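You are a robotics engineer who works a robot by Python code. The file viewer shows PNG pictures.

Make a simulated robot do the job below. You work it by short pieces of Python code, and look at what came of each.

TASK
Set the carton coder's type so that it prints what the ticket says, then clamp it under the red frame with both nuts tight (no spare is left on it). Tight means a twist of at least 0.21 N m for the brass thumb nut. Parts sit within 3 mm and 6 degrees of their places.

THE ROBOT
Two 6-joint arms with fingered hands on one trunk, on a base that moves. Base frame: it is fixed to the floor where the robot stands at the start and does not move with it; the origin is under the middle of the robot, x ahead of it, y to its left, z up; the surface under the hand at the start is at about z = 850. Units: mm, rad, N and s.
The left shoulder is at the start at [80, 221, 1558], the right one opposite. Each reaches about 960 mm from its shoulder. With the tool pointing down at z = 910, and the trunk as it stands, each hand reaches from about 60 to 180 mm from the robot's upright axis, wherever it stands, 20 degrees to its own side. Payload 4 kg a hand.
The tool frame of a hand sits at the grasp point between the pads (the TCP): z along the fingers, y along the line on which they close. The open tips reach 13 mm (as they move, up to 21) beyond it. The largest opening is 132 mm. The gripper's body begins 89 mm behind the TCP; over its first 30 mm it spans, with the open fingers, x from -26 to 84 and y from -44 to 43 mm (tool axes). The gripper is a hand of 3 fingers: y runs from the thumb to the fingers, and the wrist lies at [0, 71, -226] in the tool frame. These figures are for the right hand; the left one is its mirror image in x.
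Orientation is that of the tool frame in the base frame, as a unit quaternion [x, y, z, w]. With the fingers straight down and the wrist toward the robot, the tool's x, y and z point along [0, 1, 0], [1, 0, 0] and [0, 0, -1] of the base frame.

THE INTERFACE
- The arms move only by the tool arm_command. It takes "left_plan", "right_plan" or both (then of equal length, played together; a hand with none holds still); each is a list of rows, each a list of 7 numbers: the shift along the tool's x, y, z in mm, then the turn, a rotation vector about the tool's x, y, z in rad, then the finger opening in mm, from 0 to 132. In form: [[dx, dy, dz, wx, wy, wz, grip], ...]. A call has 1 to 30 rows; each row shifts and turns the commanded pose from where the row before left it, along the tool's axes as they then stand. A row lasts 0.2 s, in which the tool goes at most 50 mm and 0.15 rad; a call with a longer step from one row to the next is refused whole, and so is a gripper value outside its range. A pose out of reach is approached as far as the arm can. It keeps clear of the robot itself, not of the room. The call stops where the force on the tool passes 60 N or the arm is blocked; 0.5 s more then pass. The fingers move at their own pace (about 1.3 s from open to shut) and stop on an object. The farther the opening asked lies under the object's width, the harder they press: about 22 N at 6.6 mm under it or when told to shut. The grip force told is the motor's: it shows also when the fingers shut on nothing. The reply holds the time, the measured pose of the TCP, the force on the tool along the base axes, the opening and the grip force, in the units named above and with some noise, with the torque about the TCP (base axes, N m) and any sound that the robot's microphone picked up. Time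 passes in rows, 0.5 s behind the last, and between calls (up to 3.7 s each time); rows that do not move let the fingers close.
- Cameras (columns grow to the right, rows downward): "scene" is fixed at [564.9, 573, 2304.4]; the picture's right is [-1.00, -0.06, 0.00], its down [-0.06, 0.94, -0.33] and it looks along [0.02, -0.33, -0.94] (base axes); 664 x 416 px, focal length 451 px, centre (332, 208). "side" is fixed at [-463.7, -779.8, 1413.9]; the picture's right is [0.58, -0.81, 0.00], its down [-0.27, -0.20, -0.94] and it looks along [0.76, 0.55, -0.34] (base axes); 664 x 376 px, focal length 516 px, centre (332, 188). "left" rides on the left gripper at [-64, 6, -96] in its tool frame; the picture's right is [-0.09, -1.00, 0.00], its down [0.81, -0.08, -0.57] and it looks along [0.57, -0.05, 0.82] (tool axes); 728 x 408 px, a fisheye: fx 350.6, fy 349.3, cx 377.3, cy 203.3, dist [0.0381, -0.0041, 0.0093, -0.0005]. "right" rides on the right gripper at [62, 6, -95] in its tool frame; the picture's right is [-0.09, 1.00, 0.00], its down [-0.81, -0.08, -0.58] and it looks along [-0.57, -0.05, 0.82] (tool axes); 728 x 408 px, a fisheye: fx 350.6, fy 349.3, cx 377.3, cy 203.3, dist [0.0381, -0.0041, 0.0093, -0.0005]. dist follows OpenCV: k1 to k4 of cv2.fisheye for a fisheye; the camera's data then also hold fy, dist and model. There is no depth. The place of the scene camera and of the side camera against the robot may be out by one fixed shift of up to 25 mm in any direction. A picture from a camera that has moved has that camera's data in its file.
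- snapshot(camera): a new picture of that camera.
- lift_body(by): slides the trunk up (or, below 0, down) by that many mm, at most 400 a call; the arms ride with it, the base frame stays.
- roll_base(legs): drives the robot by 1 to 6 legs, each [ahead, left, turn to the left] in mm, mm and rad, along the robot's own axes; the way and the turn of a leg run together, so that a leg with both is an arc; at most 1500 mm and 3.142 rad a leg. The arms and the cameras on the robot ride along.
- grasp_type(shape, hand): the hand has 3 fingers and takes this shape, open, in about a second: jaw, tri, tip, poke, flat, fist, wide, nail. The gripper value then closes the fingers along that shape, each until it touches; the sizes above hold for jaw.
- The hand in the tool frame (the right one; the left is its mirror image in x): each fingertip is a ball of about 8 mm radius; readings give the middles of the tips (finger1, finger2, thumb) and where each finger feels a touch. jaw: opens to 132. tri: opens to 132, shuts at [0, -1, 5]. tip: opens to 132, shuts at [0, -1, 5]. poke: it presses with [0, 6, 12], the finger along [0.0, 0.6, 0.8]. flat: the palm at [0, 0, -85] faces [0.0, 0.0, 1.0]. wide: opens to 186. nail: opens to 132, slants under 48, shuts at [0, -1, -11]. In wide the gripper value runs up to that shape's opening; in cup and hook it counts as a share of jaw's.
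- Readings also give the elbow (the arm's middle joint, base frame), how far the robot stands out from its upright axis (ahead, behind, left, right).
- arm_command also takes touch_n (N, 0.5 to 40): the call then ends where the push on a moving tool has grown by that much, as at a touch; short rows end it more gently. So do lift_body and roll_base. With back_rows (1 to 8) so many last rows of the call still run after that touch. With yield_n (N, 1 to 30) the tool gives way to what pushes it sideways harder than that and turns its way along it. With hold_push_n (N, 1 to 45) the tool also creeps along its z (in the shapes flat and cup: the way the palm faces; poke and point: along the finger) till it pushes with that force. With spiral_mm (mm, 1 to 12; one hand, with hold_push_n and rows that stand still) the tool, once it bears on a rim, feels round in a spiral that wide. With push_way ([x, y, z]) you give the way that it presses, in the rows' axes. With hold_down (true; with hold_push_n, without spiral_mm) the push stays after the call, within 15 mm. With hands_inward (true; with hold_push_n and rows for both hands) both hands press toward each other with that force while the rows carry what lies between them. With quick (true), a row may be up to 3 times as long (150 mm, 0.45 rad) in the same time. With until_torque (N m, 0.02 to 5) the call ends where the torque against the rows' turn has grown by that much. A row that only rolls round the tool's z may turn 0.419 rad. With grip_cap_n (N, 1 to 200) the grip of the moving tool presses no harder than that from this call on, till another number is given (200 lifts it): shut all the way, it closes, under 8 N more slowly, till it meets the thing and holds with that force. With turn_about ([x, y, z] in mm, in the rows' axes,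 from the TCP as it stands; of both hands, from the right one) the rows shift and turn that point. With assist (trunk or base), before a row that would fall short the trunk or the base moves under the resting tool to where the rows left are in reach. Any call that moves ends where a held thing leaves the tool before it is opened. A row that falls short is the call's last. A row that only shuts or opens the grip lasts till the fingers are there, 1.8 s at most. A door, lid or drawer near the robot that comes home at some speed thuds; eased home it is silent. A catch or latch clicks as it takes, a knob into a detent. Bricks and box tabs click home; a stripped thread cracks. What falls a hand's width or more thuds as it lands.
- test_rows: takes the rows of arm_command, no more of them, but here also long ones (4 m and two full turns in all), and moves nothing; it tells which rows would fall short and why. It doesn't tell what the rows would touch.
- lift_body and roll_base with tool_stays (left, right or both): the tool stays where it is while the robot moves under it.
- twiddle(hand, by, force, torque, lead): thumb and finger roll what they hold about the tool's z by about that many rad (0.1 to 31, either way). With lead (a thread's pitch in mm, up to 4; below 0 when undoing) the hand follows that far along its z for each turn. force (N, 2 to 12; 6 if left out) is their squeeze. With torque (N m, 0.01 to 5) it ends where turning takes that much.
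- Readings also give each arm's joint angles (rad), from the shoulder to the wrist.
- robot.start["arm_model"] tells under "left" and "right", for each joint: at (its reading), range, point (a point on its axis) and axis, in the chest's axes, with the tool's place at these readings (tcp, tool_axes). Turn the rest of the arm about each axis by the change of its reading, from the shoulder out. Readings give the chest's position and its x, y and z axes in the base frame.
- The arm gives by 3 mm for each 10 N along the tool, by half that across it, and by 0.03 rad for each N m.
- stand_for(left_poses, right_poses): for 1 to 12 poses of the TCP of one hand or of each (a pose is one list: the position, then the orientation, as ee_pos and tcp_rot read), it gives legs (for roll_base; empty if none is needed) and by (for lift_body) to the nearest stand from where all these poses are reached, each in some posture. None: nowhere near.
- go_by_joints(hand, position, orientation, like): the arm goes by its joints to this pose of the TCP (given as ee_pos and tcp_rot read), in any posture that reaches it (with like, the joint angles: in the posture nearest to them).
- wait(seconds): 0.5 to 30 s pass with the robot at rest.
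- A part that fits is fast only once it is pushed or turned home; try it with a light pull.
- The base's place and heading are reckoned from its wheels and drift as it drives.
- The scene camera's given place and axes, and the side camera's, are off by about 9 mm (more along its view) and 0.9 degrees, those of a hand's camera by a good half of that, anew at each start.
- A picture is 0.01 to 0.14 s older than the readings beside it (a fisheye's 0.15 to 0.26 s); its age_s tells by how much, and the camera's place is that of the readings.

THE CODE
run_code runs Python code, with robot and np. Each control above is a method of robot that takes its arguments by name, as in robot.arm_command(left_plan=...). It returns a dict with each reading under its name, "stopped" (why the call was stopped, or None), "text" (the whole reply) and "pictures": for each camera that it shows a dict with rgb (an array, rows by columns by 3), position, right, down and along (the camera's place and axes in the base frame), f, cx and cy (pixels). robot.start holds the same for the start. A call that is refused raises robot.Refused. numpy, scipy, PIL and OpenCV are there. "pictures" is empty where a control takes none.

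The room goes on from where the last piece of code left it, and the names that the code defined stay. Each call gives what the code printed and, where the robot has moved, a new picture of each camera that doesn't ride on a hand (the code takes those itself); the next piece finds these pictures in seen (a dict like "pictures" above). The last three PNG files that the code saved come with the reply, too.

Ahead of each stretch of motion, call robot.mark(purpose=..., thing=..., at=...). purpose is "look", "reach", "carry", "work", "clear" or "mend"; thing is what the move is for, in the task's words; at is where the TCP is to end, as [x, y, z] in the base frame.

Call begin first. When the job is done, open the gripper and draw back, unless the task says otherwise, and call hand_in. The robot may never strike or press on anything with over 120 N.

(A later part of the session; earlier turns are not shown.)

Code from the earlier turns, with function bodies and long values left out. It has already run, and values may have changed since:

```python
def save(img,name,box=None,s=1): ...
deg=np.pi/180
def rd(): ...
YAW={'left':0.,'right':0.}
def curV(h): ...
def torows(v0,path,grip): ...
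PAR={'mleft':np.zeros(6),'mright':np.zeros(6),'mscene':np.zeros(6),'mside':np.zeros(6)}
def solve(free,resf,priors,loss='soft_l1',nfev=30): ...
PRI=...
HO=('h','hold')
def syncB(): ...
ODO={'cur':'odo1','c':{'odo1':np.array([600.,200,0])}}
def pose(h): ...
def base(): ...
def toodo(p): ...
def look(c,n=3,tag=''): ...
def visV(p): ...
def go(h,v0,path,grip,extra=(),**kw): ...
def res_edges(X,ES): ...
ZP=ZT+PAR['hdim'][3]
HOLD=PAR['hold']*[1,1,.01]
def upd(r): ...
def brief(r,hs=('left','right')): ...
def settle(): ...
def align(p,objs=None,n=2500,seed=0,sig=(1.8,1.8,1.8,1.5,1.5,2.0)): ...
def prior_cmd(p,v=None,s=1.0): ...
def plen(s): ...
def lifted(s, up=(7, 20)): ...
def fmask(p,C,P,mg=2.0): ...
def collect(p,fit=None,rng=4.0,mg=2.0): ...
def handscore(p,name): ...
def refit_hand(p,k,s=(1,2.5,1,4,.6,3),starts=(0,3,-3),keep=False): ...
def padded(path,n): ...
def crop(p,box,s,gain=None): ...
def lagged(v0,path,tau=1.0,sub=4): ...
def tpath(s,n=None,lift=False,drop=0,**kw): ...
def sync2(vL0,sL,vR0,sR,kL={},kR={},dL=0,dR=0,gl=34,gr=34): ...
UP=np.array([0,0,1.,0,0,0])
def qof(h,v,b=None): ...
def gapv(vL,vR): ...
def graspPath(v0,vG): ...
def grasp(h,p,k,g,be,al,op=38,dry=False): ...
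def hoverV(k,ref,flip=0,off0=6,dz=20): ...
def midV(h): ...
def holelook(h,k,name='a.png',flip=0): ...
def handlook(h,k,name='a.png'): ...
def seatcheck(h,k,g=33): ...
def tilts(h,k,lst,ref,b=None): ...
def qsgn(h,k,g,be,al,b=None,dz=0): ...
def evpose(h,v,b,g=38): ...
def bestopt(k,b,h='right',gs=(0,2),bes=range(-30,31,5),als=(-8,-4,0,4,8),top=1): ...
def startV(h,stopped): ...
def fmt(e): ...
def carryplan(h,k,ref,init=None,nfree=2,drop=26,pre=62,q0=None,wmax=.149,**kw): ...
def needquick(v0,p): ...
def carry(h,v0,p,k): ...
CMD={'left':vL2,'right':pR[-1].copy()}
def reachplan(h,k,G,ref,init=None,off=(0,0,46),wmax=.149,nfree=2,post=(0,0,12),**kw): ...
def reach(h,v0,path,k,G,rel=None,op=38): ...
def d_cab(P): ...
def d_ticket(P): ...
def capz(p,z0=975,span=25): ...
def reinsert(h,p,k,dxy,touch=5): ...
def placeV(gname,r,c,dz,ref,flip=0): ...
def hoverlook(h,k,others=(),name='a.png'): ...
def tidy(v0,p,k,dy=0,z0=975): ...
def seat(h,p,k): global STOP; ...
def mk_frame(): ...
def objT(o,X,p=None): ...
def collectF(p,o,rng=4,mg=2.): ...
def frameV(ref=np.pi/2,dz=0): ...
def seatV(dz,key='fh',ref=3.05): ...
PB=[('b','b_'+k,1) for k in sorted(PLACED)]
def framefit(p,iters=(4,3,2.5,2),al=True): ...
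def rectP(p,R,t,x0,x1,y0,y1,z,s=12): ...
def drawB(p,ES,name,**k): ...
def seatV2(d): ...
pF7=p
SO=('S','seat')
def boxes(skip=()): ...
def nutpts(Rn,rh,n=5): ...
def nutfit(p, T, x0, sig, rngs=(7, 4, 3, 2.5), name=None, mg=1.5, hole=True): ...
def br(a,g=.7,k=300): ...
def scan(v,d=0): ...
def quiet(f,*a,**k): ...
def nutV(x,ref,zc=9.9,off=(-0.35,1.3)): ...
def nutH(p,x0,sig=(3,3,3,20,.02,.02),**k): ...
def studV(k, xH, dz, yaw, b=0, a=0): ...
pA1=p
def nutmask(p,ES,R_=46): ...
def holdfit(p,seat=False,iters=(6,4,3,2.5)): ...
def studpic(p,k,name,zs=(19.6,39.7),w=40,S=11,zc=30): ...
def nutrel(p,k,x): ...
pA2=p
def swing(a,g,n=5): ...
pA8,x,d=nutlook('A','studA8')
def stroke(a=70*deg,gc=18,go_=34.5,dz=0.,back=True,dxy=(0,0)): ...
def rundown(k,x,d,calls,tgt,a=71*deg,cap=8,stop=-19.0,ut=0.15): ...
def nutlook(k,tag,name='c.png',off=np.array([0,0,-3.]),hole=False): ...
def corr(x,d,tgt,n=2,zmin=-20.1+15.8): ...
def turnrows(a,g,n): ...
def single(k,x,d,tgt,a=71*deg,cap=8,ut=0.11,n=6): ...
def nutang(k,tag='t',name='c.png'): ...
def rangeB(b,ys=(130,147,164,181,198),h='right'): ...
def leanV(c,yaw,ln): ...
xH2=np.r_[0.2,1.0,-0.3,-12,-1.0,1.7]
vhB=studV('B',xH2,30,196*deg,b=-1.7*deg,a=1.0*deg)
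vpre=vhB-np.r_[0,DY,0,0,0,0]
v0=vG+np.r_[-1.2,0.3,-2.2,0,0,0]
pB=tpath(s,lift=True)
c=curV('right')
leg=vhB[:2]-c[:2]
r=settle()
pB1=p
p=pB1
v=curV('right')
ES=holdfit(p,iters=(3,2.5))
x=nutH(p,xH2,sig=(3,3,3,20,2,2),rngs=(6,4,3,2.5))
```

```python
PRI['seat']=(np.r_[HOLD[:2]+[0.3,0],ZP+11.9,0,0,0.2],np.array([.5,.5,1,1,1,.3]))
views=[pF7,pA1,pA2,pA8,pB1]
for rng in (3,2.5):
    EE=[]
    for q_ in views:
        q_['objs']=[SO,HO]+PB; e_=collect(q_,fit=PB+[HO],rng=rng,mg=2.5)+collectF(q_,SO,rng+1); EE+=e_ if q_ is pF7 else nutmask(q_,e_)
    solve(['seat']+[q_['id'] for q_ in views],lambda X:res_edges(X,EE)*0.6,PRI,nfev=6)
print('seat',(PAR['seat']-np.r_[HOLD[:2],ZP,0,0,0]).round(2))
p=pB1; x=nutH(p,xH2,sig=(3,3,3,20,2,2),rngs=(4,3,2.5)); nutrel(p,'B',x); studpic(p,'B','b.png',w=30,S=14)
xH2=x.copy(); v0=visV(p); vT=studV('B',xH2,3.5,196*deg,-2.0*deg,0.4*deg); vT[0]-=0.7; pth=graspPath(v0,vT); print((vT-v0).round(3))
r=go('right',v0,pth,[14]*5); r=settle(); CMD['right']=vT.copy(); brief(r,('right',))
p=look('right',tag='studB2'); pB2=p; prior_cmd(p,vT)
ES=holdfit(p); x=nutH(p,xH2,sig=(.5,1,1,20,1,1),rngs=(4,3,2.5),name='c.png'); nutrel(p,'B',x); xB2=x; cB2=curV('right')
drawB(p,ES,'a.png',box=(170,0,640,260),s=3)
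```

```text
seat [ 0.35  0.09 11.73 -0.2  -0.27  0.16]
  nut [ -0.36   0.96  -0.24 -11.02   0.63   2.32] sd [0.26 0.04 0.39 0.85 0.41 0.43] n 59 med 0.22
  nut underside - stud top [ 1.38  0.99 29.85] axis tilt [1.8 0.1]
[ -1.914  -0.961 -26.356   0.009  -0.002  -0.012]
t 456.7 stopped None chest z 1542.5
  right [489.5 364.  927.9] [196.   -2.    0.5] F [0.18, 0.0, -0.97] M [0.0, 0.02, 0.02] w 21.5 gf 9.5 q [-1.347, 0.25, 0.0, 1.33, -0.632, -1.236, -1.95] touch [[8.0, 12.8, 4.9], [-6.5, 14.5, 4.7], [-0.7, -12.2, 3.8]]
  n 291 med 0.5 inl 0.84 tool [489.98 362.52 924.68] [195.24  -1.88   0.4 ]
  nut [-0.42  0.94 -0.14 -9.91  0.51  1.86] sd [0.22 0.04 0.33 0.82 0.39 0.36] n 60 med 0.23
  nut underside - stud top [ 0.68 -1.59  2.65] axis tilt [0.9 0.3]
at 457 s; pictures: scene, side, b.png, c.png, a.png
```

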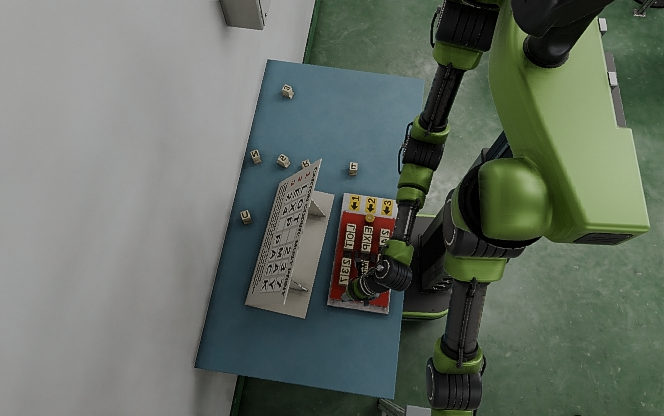

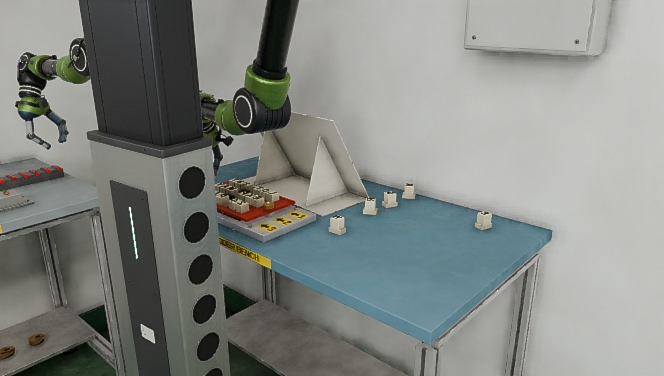

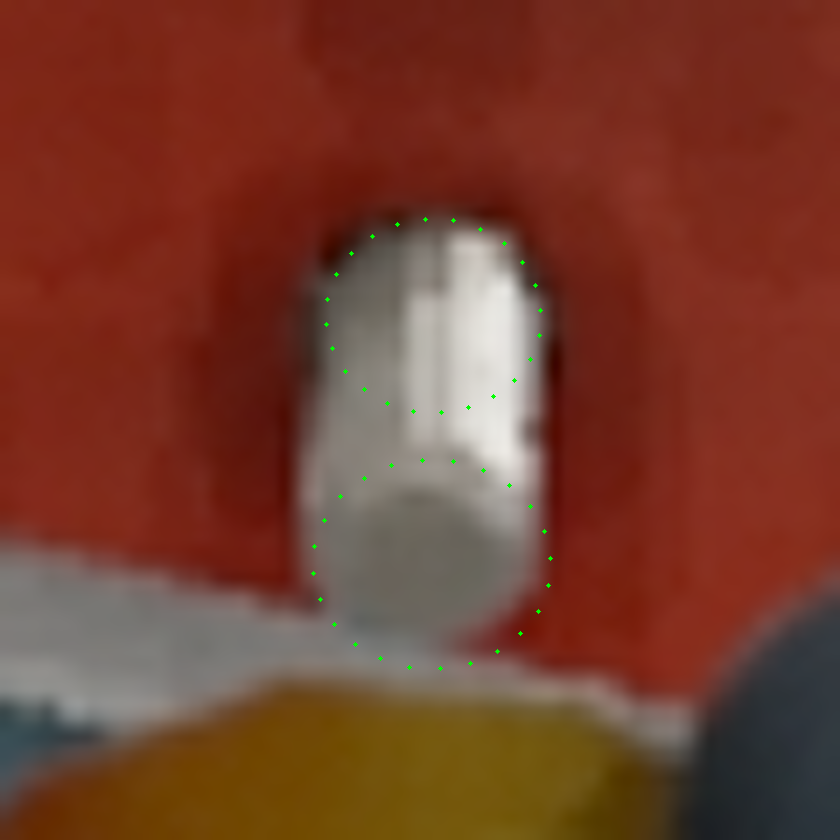

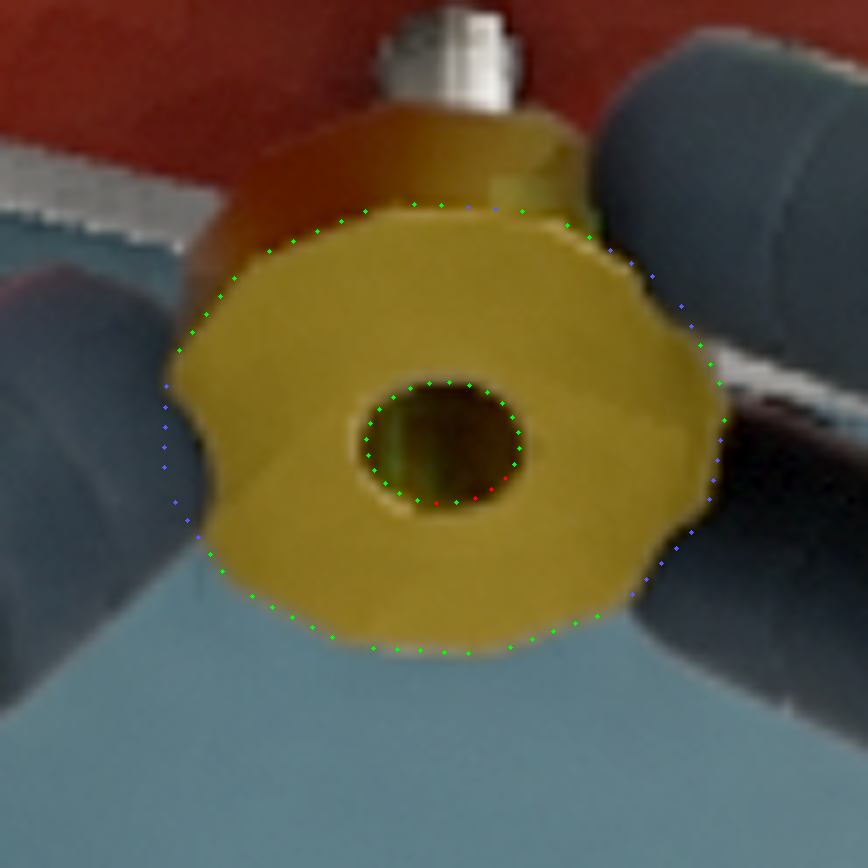

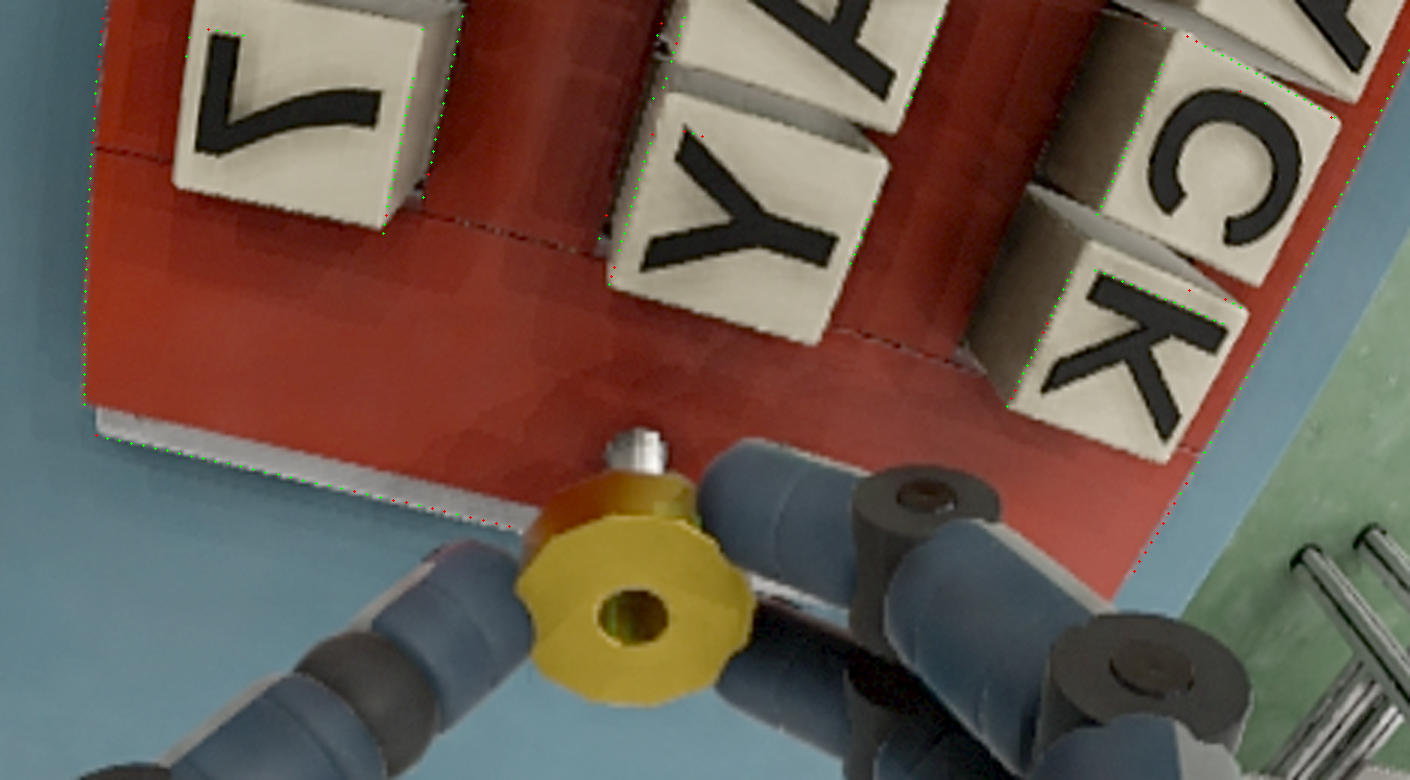

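```python
p=pB2
for dy in (0.7,2.0):
    v=curV('right'); v[:3]+=[-0.7,dy,-3.2]; v[3]-=0.0; prior_cmd(p,v); ES=holdfit(p,iters=(4,3,2.5,2.5)); nutrel(p,'B',xB2)
drawB(p,ES,'a.png',box=(170,0,640,260),s=3); studpic(p,'B','b.png',w=30,S=14)
```

```text
n 329 med 0.42 inl 0.82 tool [489.22 365.21 926.1 ] [196.17  -2.45   0.91]
  nut underside - stud top [-0.01  1.26  4.07] axis tilt [1.2 1. ]
  n 449 med 0.49 inl 0.85 tool [489.6  366.73 925.32] [196.01  -1.88   0.6 ]
  nut underside - stud top [0.34 2.63 3.29] axis tilt [1.1 0.3]
at 457 s; pictures: a.png, b.png
```

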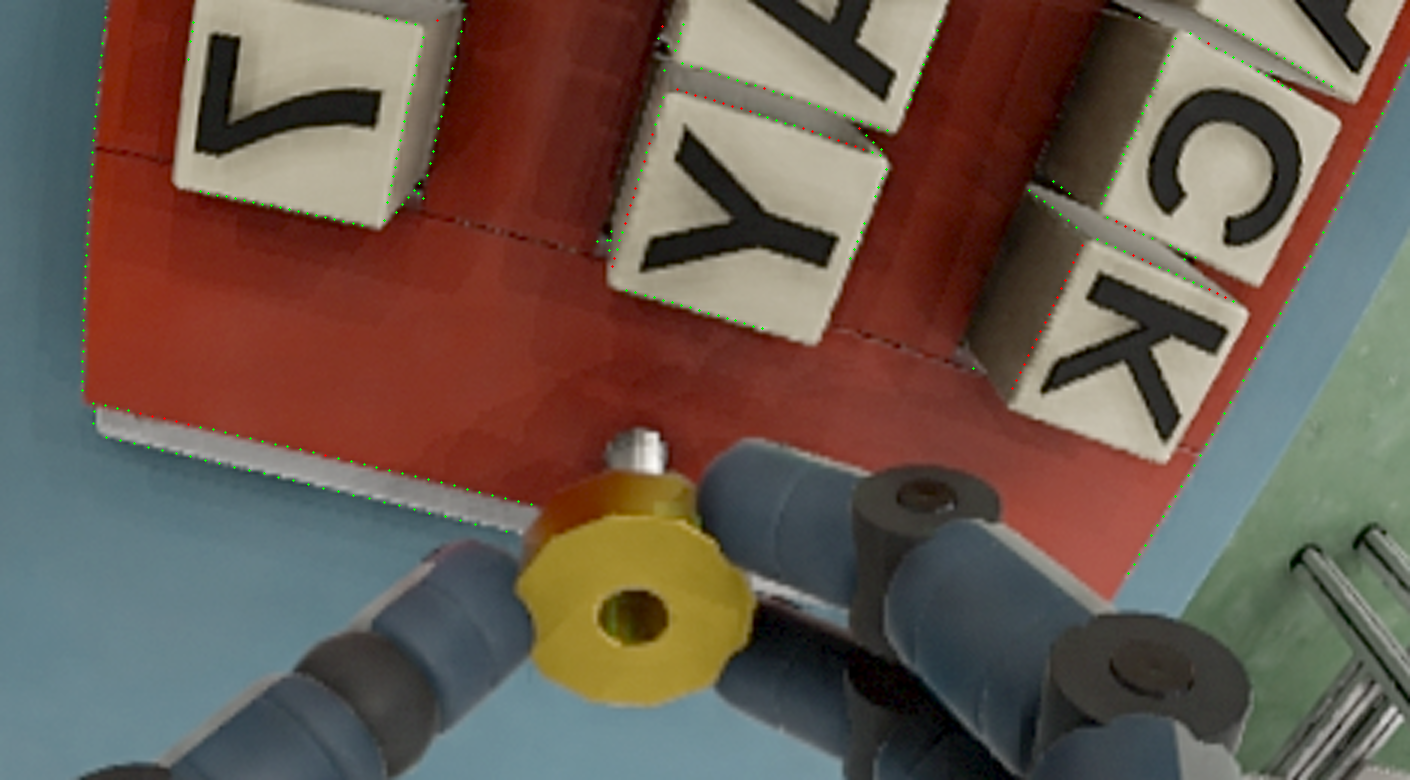

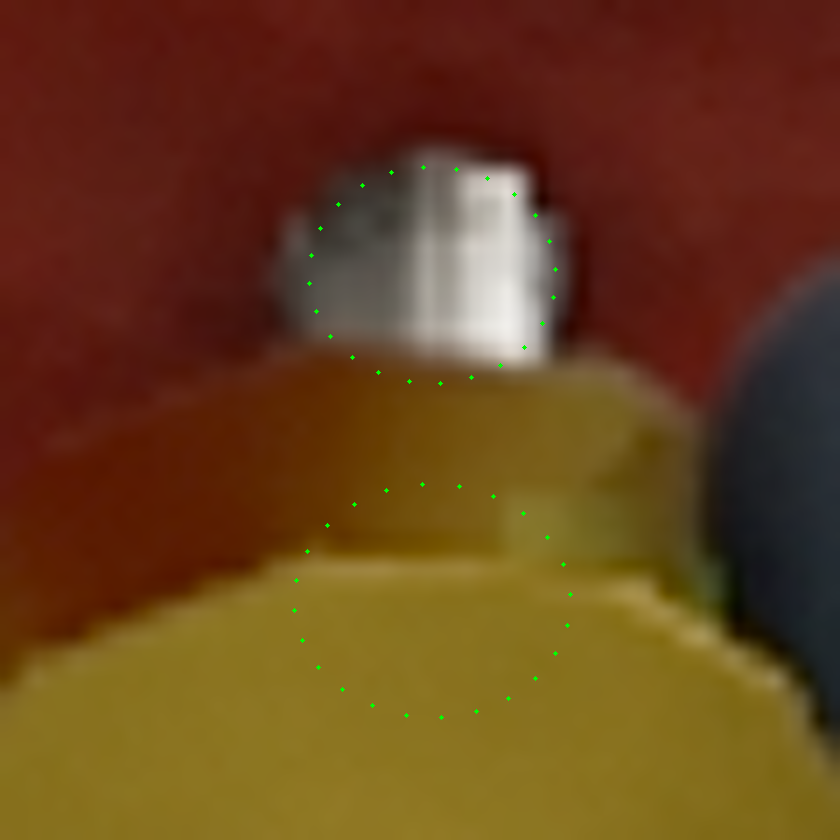

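```python
v0=visV(pB2); vT=v0+np.r_[-0.35,-2.4,-1.2,0,0,0]; pth=np.array([v0+(vT-v0)*.6,vT])
r=go('right',v0,pth,[14]*2); r=settle(); CMD['right']=vT.copy(); brief(r,('right',))
def multifit(p,v,dys=(0,-1.5,1.5)):
    res=[]
    for dy in dys:
        prior_cmd(p,v); PAR[p['id']]=PAR[p['id']]+np.r_[0,dy,0,0,0,0]; ES=quiet(holdfit,p,iters=(4,3,2.5,2.5)); r=res_edges(PAR,ES)*np.concatenate([e['sig'] for e in ES]); res.append(((np.abs(r)<1).sum(),PAR[p['id']].copy()))
    res.sort(key=lambda a:-a[0]); PAR[p['id']]=res[0][1]; print([a[0] for a in res]); return holdfit(p,iters=(2.5,))
p=look('right',tag='studB3'); pB3=p; ES=multifit(p,vT); x=nutH(p,xH2,sig=(.5,1,1,20,1,1),rngs=(4,3,2.5)); nutrel(p,'B',x); xB3=x; cB3=curV('right'); studpic(p,'B','b.png',w=30,S=14)
```

```text
t 457.8 stopped None chest z 1543.2
  right [488.1 362.  927.9] [196.   -1.9   0.4] F [-0.52, 0.02, -0.61] M [0.01, 0.01, -0.01] w 21.5 gf 10.5 q [-1.347, 0.243, 0.0, 1.337, -0.632, -1.236, -1.95] touch [[7.8, 13.3, 5.1], [-6.6, 13.4, 4.9], [0.1, -12.7, 4.2]]
[np.int64(398), np.int64(396), np.int64(396)]
  n 487 med 0.5 inl 0.81 tool [489.01 364.16 924.54] [196.    -1.81   0.62]
  nut [ -0.48   0.91  -0.08 -10.2    0.33   1.87] sd [0.24 0.05 0.37 0.86 0.41 0.39] n 58 med 0.26
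  nut underside - stud top [-0.28  0.1   2.45] axis tilt [0.9 0.2]
at 458 s; pictures: scene, side, b.png
```

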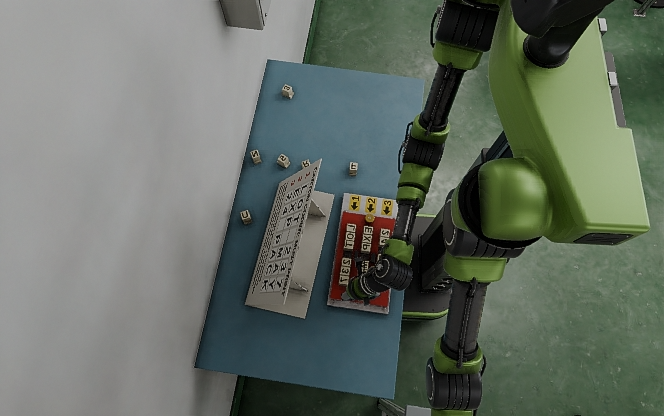

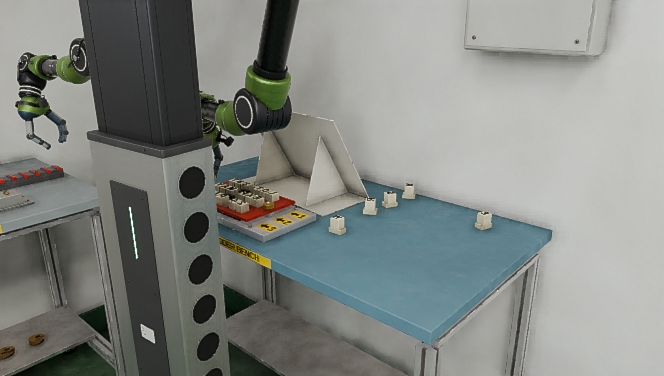

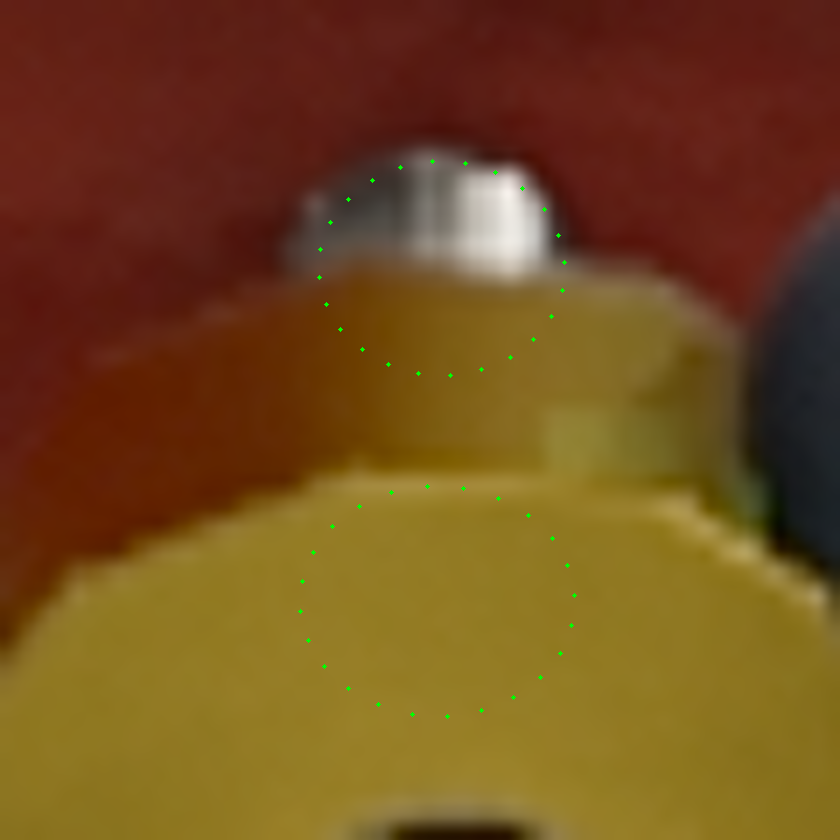

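```python
v0=visV(pB3); c=np.r_[0.45,0,0,0,0,0]; pth=np.array([v0+c*min(1,(i+1)/1.5)-UP*d for i,d in enumerate([0.8,1.8,2.8,3.8,5,6.5,8.5,10.5,12.5,14,15.3,16.3,17.3,18.3,19.3])])
r=go('right',v0,pth,[14]*len(pth),touch_n=3); print(r['stopped'],r['right_contact_force']); r=settle(); brief(r,('right',))
p=look('right',tag='studB4'); pB4=p; v=v0.copy(); v[:3]+=curV('right')[:3]-cB3[:3]; ES=multifit(p,v); x=nutH(p,xH2,sig=(.5,1,1,20,1,1),rngs=(4,3,2.5),name='c.png'); nutrel(p,'B',x); xB4=x; cB4=curV('right')
```

```text
stopped in row 7 (right hand): the force on the tool changed by as much as was asked; the commanded pose now lies on the row's line, as far along as the tool got [1.1, 1.5, -2.3]
t 460.3 stopped None chest z 1543.2
  right [489.1 361.5 923.5] [196.   -2.    0.5] F [1.07, 1.97, -1.68] M [0.02, -0.02, 0.02] w 21.5 gf 9.8 q [-1.347, 0.243, 0.0, 1.323, -0.635, -1.223, -1.939] touch [[8.2, 13.3, 5.8], [-7.3, 14.0, 4.9], [-0.6, -13.1, 3.6]]
[np.int64(425), np.int64(424), np.int64(422)]
  n 514 med 0.47 inl 0.83 tool [489.07 364.13 919.58] [196.03  -1.78   0.63]
  nut [ -0.49   0.86  -0.06 -11.58   0.84   0.62] sd [0.23 0.05 0.34 0.83 0.4  0.39] n 59 med 0.26
  nut underside - stud top [-0.13  0.42 -2.53] axis tilt [1.1 1.5]
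at 460 s; pictures: scene, side, c.png
```

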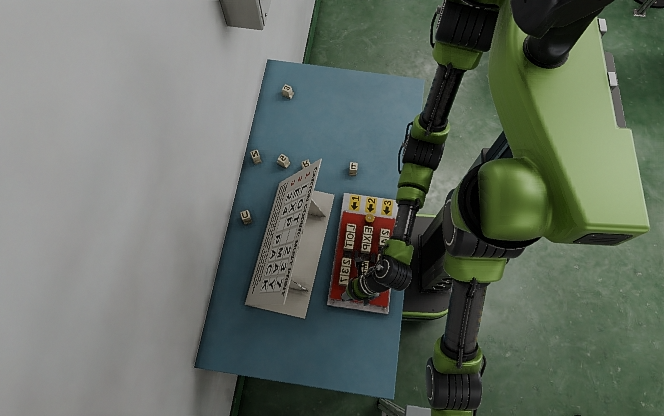

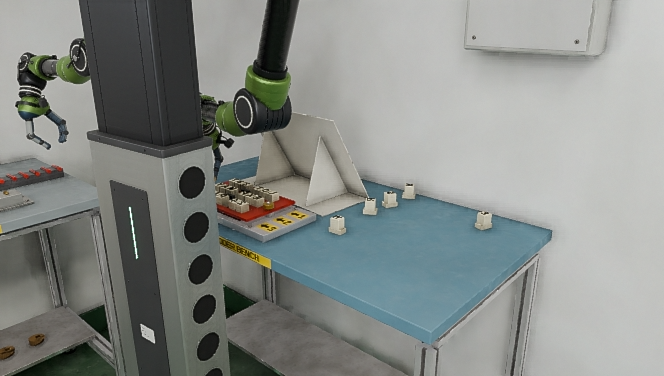

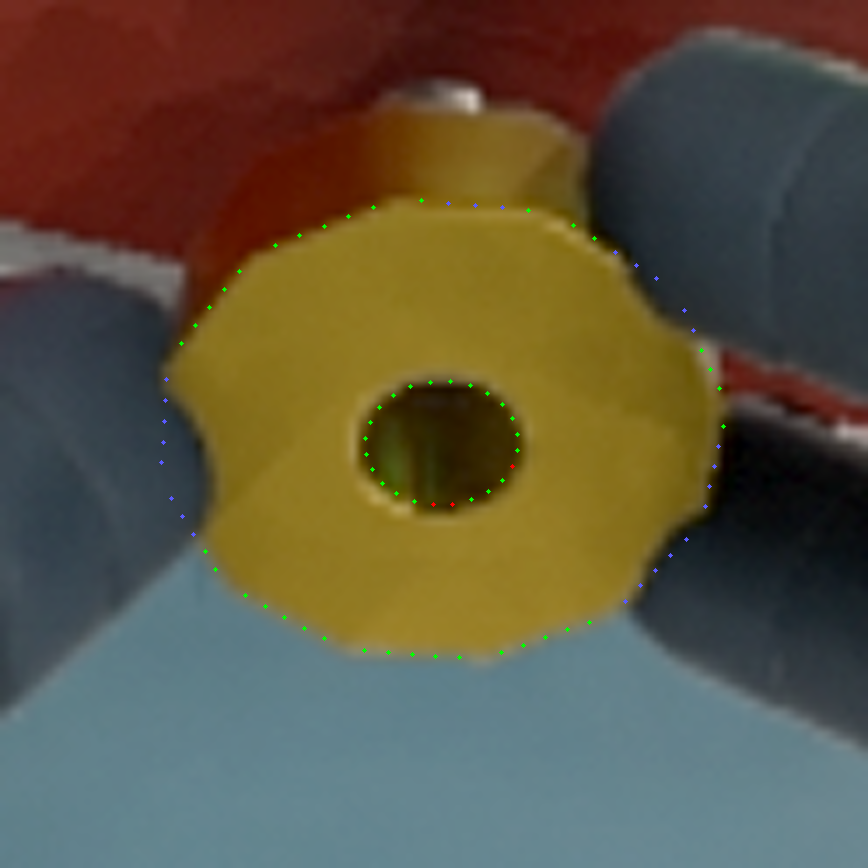

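```python
v0=visV(pB4); c=np.r_[0.25,0.6,0,0,0.2*deg,-0.2*deg]; pth=np.array([v0+c*min(1,(i+1)/1.5)-UP*d for i,d in enumerate([0.6,1.8,3.5,5.5,7.5,9.2,10.5,11.6,12.6,13.6,14.6])])
r=go('right',v0,pth,[14]*len(pth),touch_n=4.5); print(r['stopped'],r['right_contact_force']); r=settle(); brief(r,('right',))
p=look('right',tag='studB5'); pB5=p; v=v0.copy(); v[:3]+=curV('right')[:3]-cB4[:3]; ES=multifit(p,v); x=nutH(p,xB4,sig=(.5,1,1,20,1,1),rngs=(4,3,2.5),name='c.png'); nutrel(p,'B',x); xB5=x; cB5=curV('right')
```

```text
None [0.2, -0.6, 2.8]
t 463.4 stopped None chest z 1543.2
  right [490.1 362.3 909.5] [196.   -2.1   0.5] F [0.81, -0.98, 3.27] M [-0.04, 0.01, 0.05] w 21.5 gf 9.9 q [-1.346, 0.255, 0.0, 1.267, -0.646, -1.189, -1.913] touch [[7.5, 12.7, 4.9], [-6.6, 13.9, 5.3], [0.1, -13.0, 4.3]]
[np.int64(411), np.int64(410), np.int64(223)]
  n 540 med 0.5 inl 0.76 tool [489.31 365.25 906.47] [196.04  -1.8    0.67]
  nut [ -0.63   0.72  -0.17 -11.16  -0.17   1.34] sd [0.22 0.04 0.32 0.83 0.39 0.35] n 63 med 0.29
  nut underside - stud top [  0.03   1.47 -15.52] axis tilt [0.3 0.6]
at 463 s; pictures: scene, side, c.png
```

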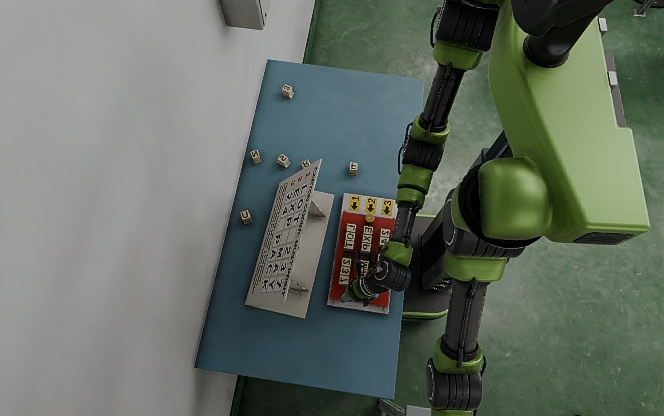

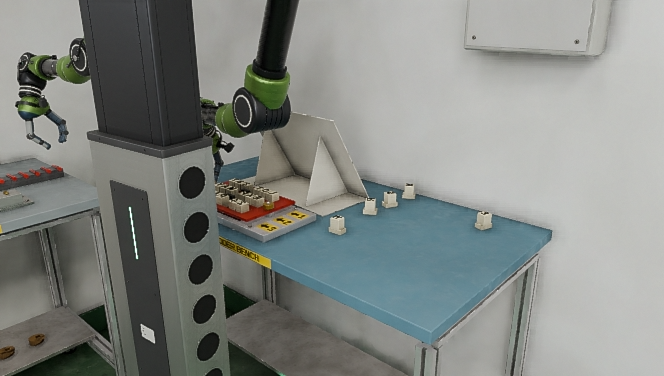

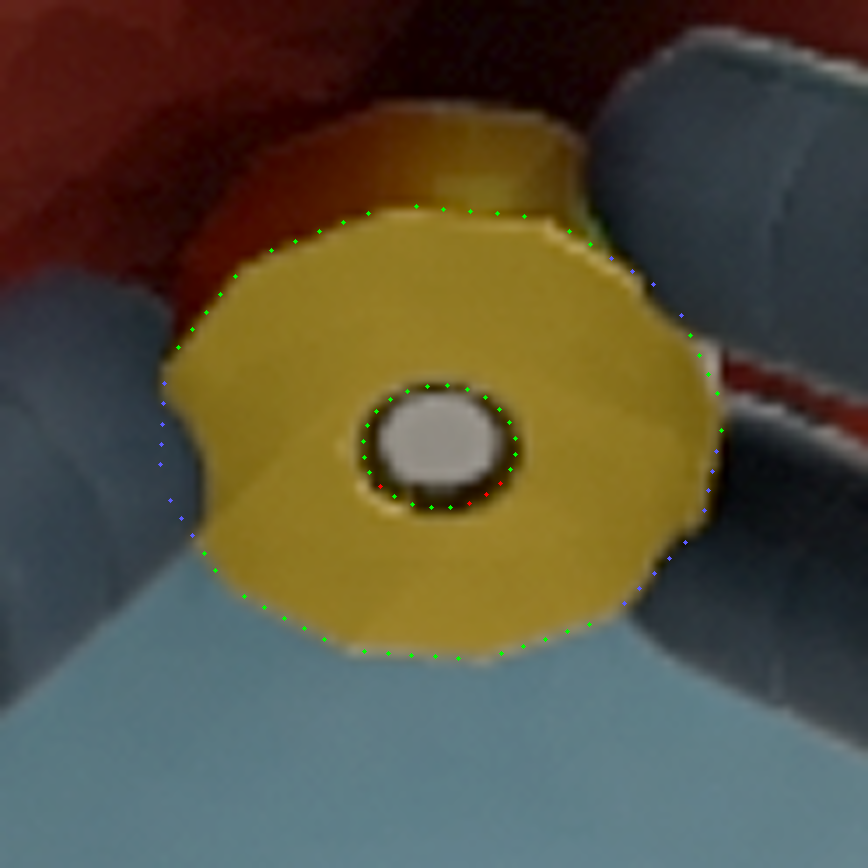

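```python
robot.mark(purpose='work',thing='second brass thumb nut',at=toodo(pose('right')[0]-[0,0,5]))
v0=np.r_[cB5[:3],196*deg,-1.95*deg,0.55*deg]; v1=np.r_[cB5[:3]+[0.1,-0.3,0.5],190*deg,0,0]
rows=torows(v0,[v1],[14])+turnrows(61*deg,14,5)
t_=robot.test_rows(right_plan=rows); print(t_['text'][:400])
r=upd(robot.arm_command(right_plan=rows,until_torque=0.15,grip_cap_n=8)); YAW['right']=160*deg; print(r['stopped']); brief(r,('right',))
p=look('right',tag='studB6'); pB6=p; OFFB=visV(pB5)[:3]-cB5[:3]; print(OFFB); v=curV('right'); v[:3]+=OFFB; ES=multifit(p,v); x=nutH(p,xB5,sig=(1,1,1,20,1,1),rngs=(5,3,2.5),name='c.png'); nutrel(p,'B',x); drawB(p,ES,'a.png')
```

```text
every row is in reach
right fingertips at the last pose, as now bent (base frame): [[468.0, 367.0, 904.0], [487.0, 382.0, 904.0], [500.0, 347.0, 905.0]]
None
t 465.0 stopped None chest z 1543.2
  right [489.5 362.5 909.2] [129.2   0.3   0.1] F [-1.4, -0.4, 2.7] M [-0.03, 0.02, 0.04] w 21.8 gf 8.7 q [-1.337, 0.553, 0.0, 0.808, -0.548, -1.799, -0.918] touch [[8.6, 12.8, 4.9], [-6.5, 13.3, 5.6], [-0.1, -12.9, 4.1]]
[-0.76128356  2.93036367 -3.02892631]
[np.int64(674), np.int64(671), np.int64(589)]
  n 823 med 0.51 inl 0.82 tool [488.92 364.68 906.3 ] [130.82   0.06  -0.02]
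  nut [ -0.1    0.28  -0.59 -10.19   0.09  -0.8 ] sd [0.23 0.04 0.34 0.78 0.39 0.39] n 64 med 0.23
  nut underside - stud top [  0.46   0.74 -15.29] axis tilt [0.6 0.4]
at 465 s; pictures: scene, side, c.png, a.png
```

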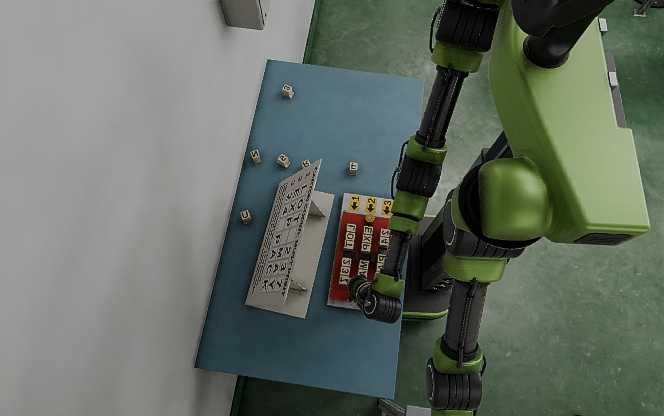

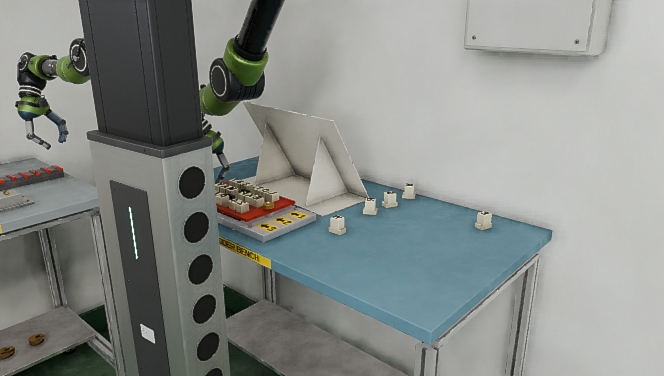

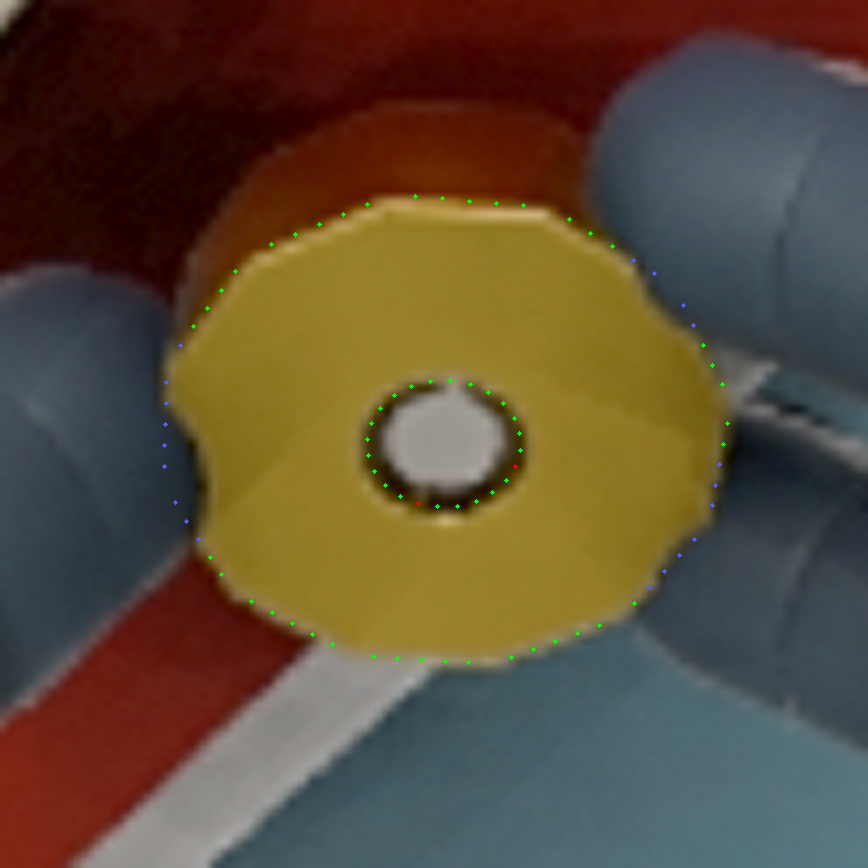

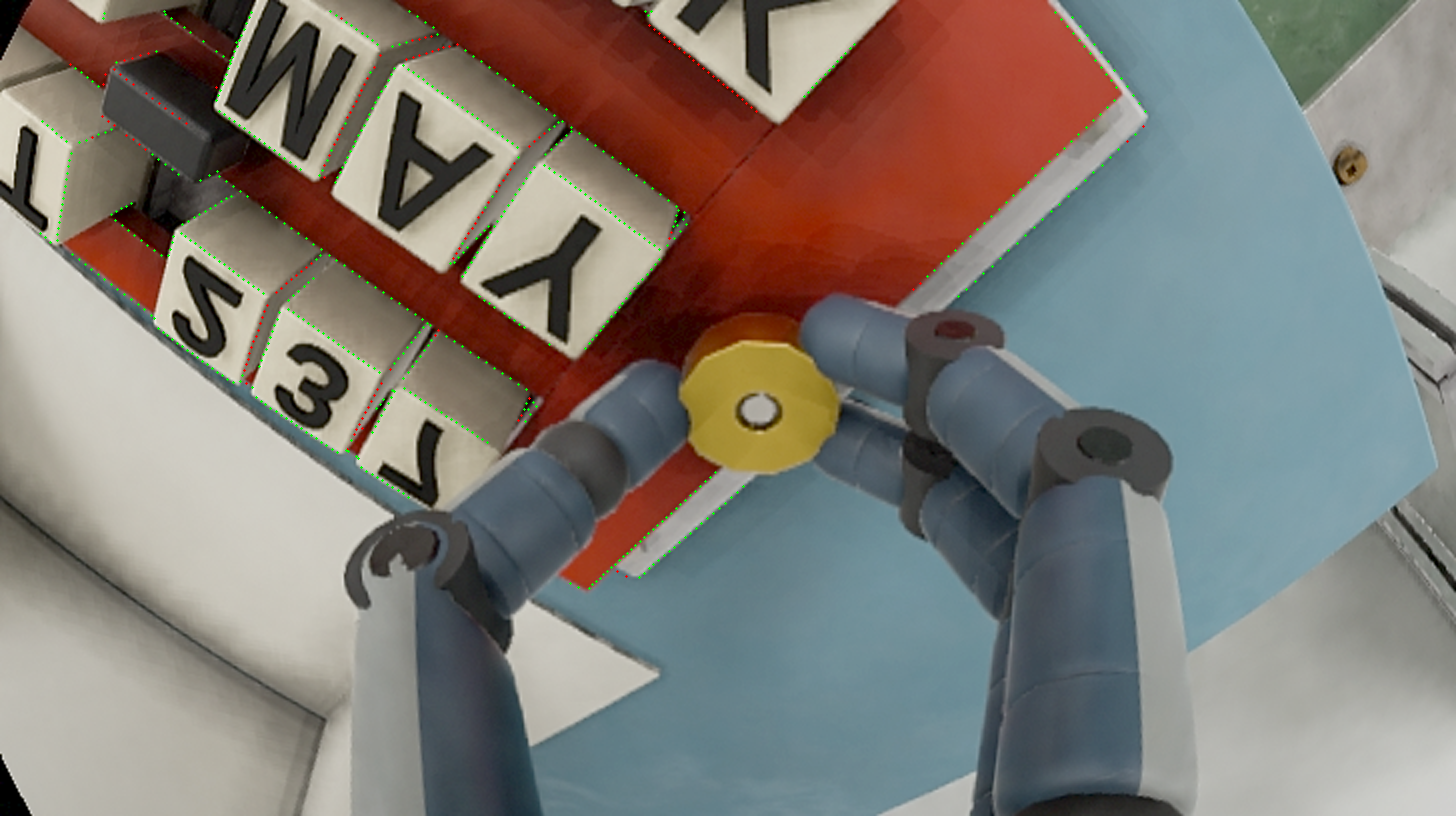

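```python
r=upd(robot.arm_command(right_plan=[[0,0,0,0,0,0,34.5],[0,0,-0.9,0,0,-0.1,34.5]]+turnrows(-(69*deg-0.1),34.5,4)+[[0,0,0,0,0,0,34.5]])); YAW['right']=170*deg; brief(r,('right',))
BIAS={'A':0.,'B':0.}; OFF={'A':np.array([0,0,-3.]),'B':np.array([-0.8,2.7,-3.0])}
def nutlook(k,tag,name='c.png',hole=False):
    p=look('right',tag=tag); v=curV('right'); v[:3]+=OFF[k]; ES=multifit(p,v,dys=(0,-1.2,1.2))
    x=quiet(nutH,p,[0,.8,0,0,0,0],sig=(2,2,2,30,.3,.3),rngs=(8,5,3),hole=hole)
    x=nutH(p,x,sig=(2,2,2,30,.3,.3),rngs=(3,2.5),name=name,hole=hole); d=nutrel(p,k,x); d[2]+=BIAS[k]; return p,x,d
pB7,x,d=nutlook('B','studB7')
```

```text
t 467.6 stopped None chest z 1543.2
  right [489.6 364.5 909.9] [198.2   0.3  -0.4] F [0.2, 0.1, -0.6] M [0.0, -0.02, -0.03] w 34.0 gf 0.1 q [-1.347, 0.274, 0.0, 1.246, -0.635, -1.197, -1.965] touch None
[np.int64(412), np.int64(382), np.int64(232)]
  n 536 med 0.52 inl 0.77 tool [489.11 365.35 907.29] [198.02   0.33  -0.01]
  nut [-0.24  0.53  0.6  11.55  0.35 -0.28] sd [0.13 0.03 0.2  0.61 0.22 0.22] n 60 med 0.11
  nut underside - stud top [  0.11   1.1  -15.48] axis tilt [0.3 0.1]
at 468 s; pictures: scene, side, c.png
```

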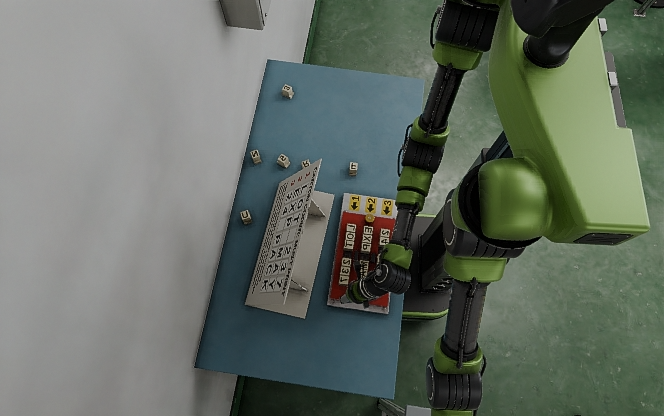

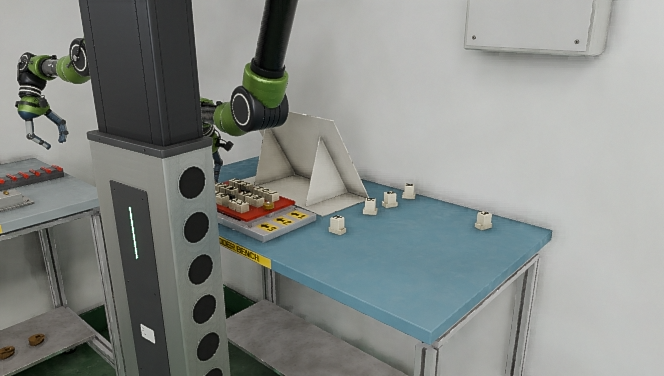

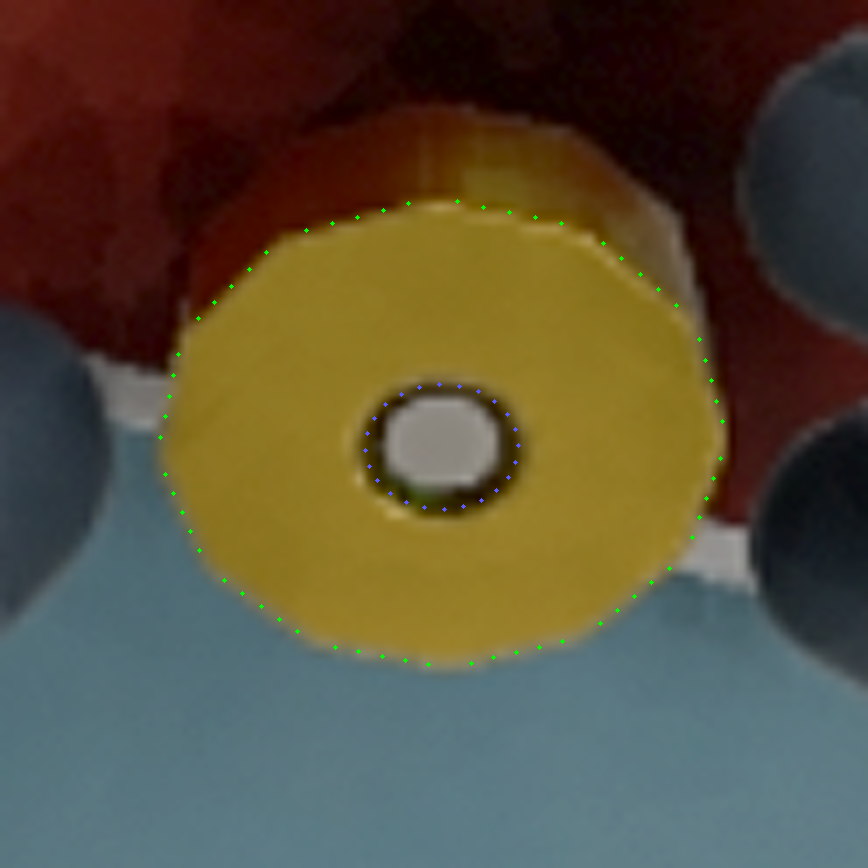

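```python
BIAS['B']=1.0; OFF['B']=np.array([-0.5,1.3,-2.7]); d[2]+=1.0
pB8,x,d=rundown('B',x,d,5,(-0.2,0.7),a=70*deg,stop=-18.6)
```

```text
475.8 None yaw 198.3 nut in hand [-0.4  0.3  0.4 -3.7] depth -14.79 F [-0.4, 0.0, 0.2] corr [0. 0.] 0.63
484.2 None yaw 198.3 nut in hand [-0.9  0.2 -0.1 12.5] depth -15.31 F [-0.2, 0.7, -0.5] corr [0. 0.] 0.48
492.6 None yaw 198.2 nut in hand [-1.1  0.2  0.1 -1.8] depth -14.6 F [-0.2, 0.0, -0.1] corr [0. 0.] 0.15
500.8 None yaw 198.3 nut in hand [ 0.4  0.8 -0.5 12.4] depth -15.57 F [0.1, 0.0, -0.7] corr [-0.5  0. ] 0.27
509.1 None yaw 198.3 nut in hand [-0.3  0.3  1.  -1.8] depth -16.58 F [0.4, -0.5, 0.3] corr [0. 0.] -0.13
at 509 s; pictures: scene, side, c.png
```

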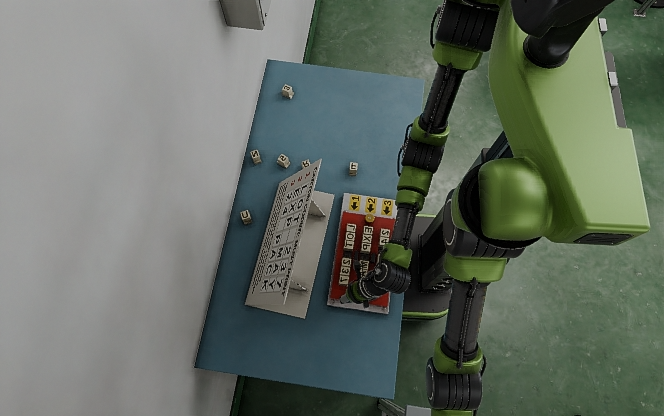

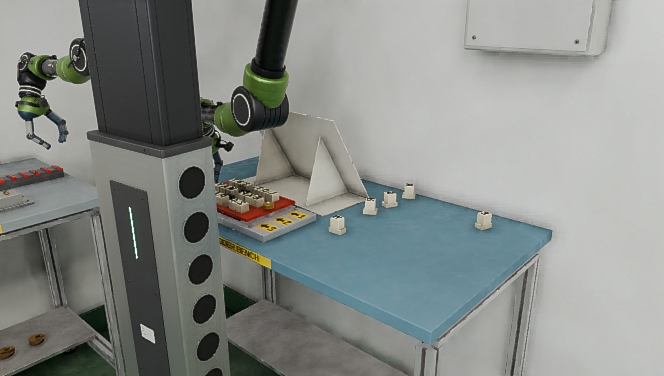

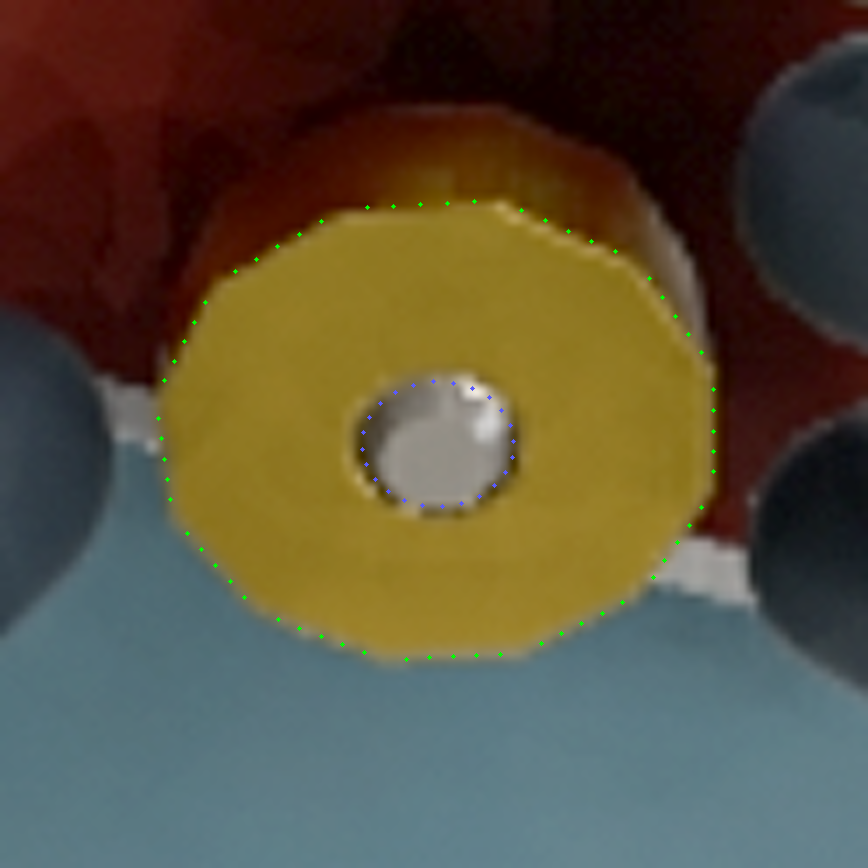

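```python
turned=742.
for i in range(4):
    d[2]=-14.3-turned/360*1.25
    p,x,d=rundown('B',x,d,1,(-0.2,0.7),a=70*deg,stop=-99); turned+=135
    if rd()['stopped']: break
print('counted depth',-14.3-turned/360*1.25)
```

```text
517.6 None yaw 198.5 nut in hand [-0.9  0.4  0.7 13.2] depth -15.96 F [0.9, 0.8, -0.4] corr [0. 0.] 0.7
526.0 None yaw 198.2 nut in hand [-0.5  0.7  0.8 -2.1] depth -17.57 F [-0.7, 0.0, 0.1] corr [0. 0.] 0.67
534.3 None yaw 198.3 nut in hand [ -0.1   0.7  -0.3 -12.7] depth -17.17 F [-0.8, 0.1, -0.2] corr [0. 0.] 0.7
542.3 None yaw 198.3 nut in hand [-0.2  0.1  1.2 -1.6] depth -18.62 F [0.2, 0.0, 0.6] corr [0. 0.] -0.23
counted depth -18.75138888888889
at 542 s; pictures: scene, side, c.png
```

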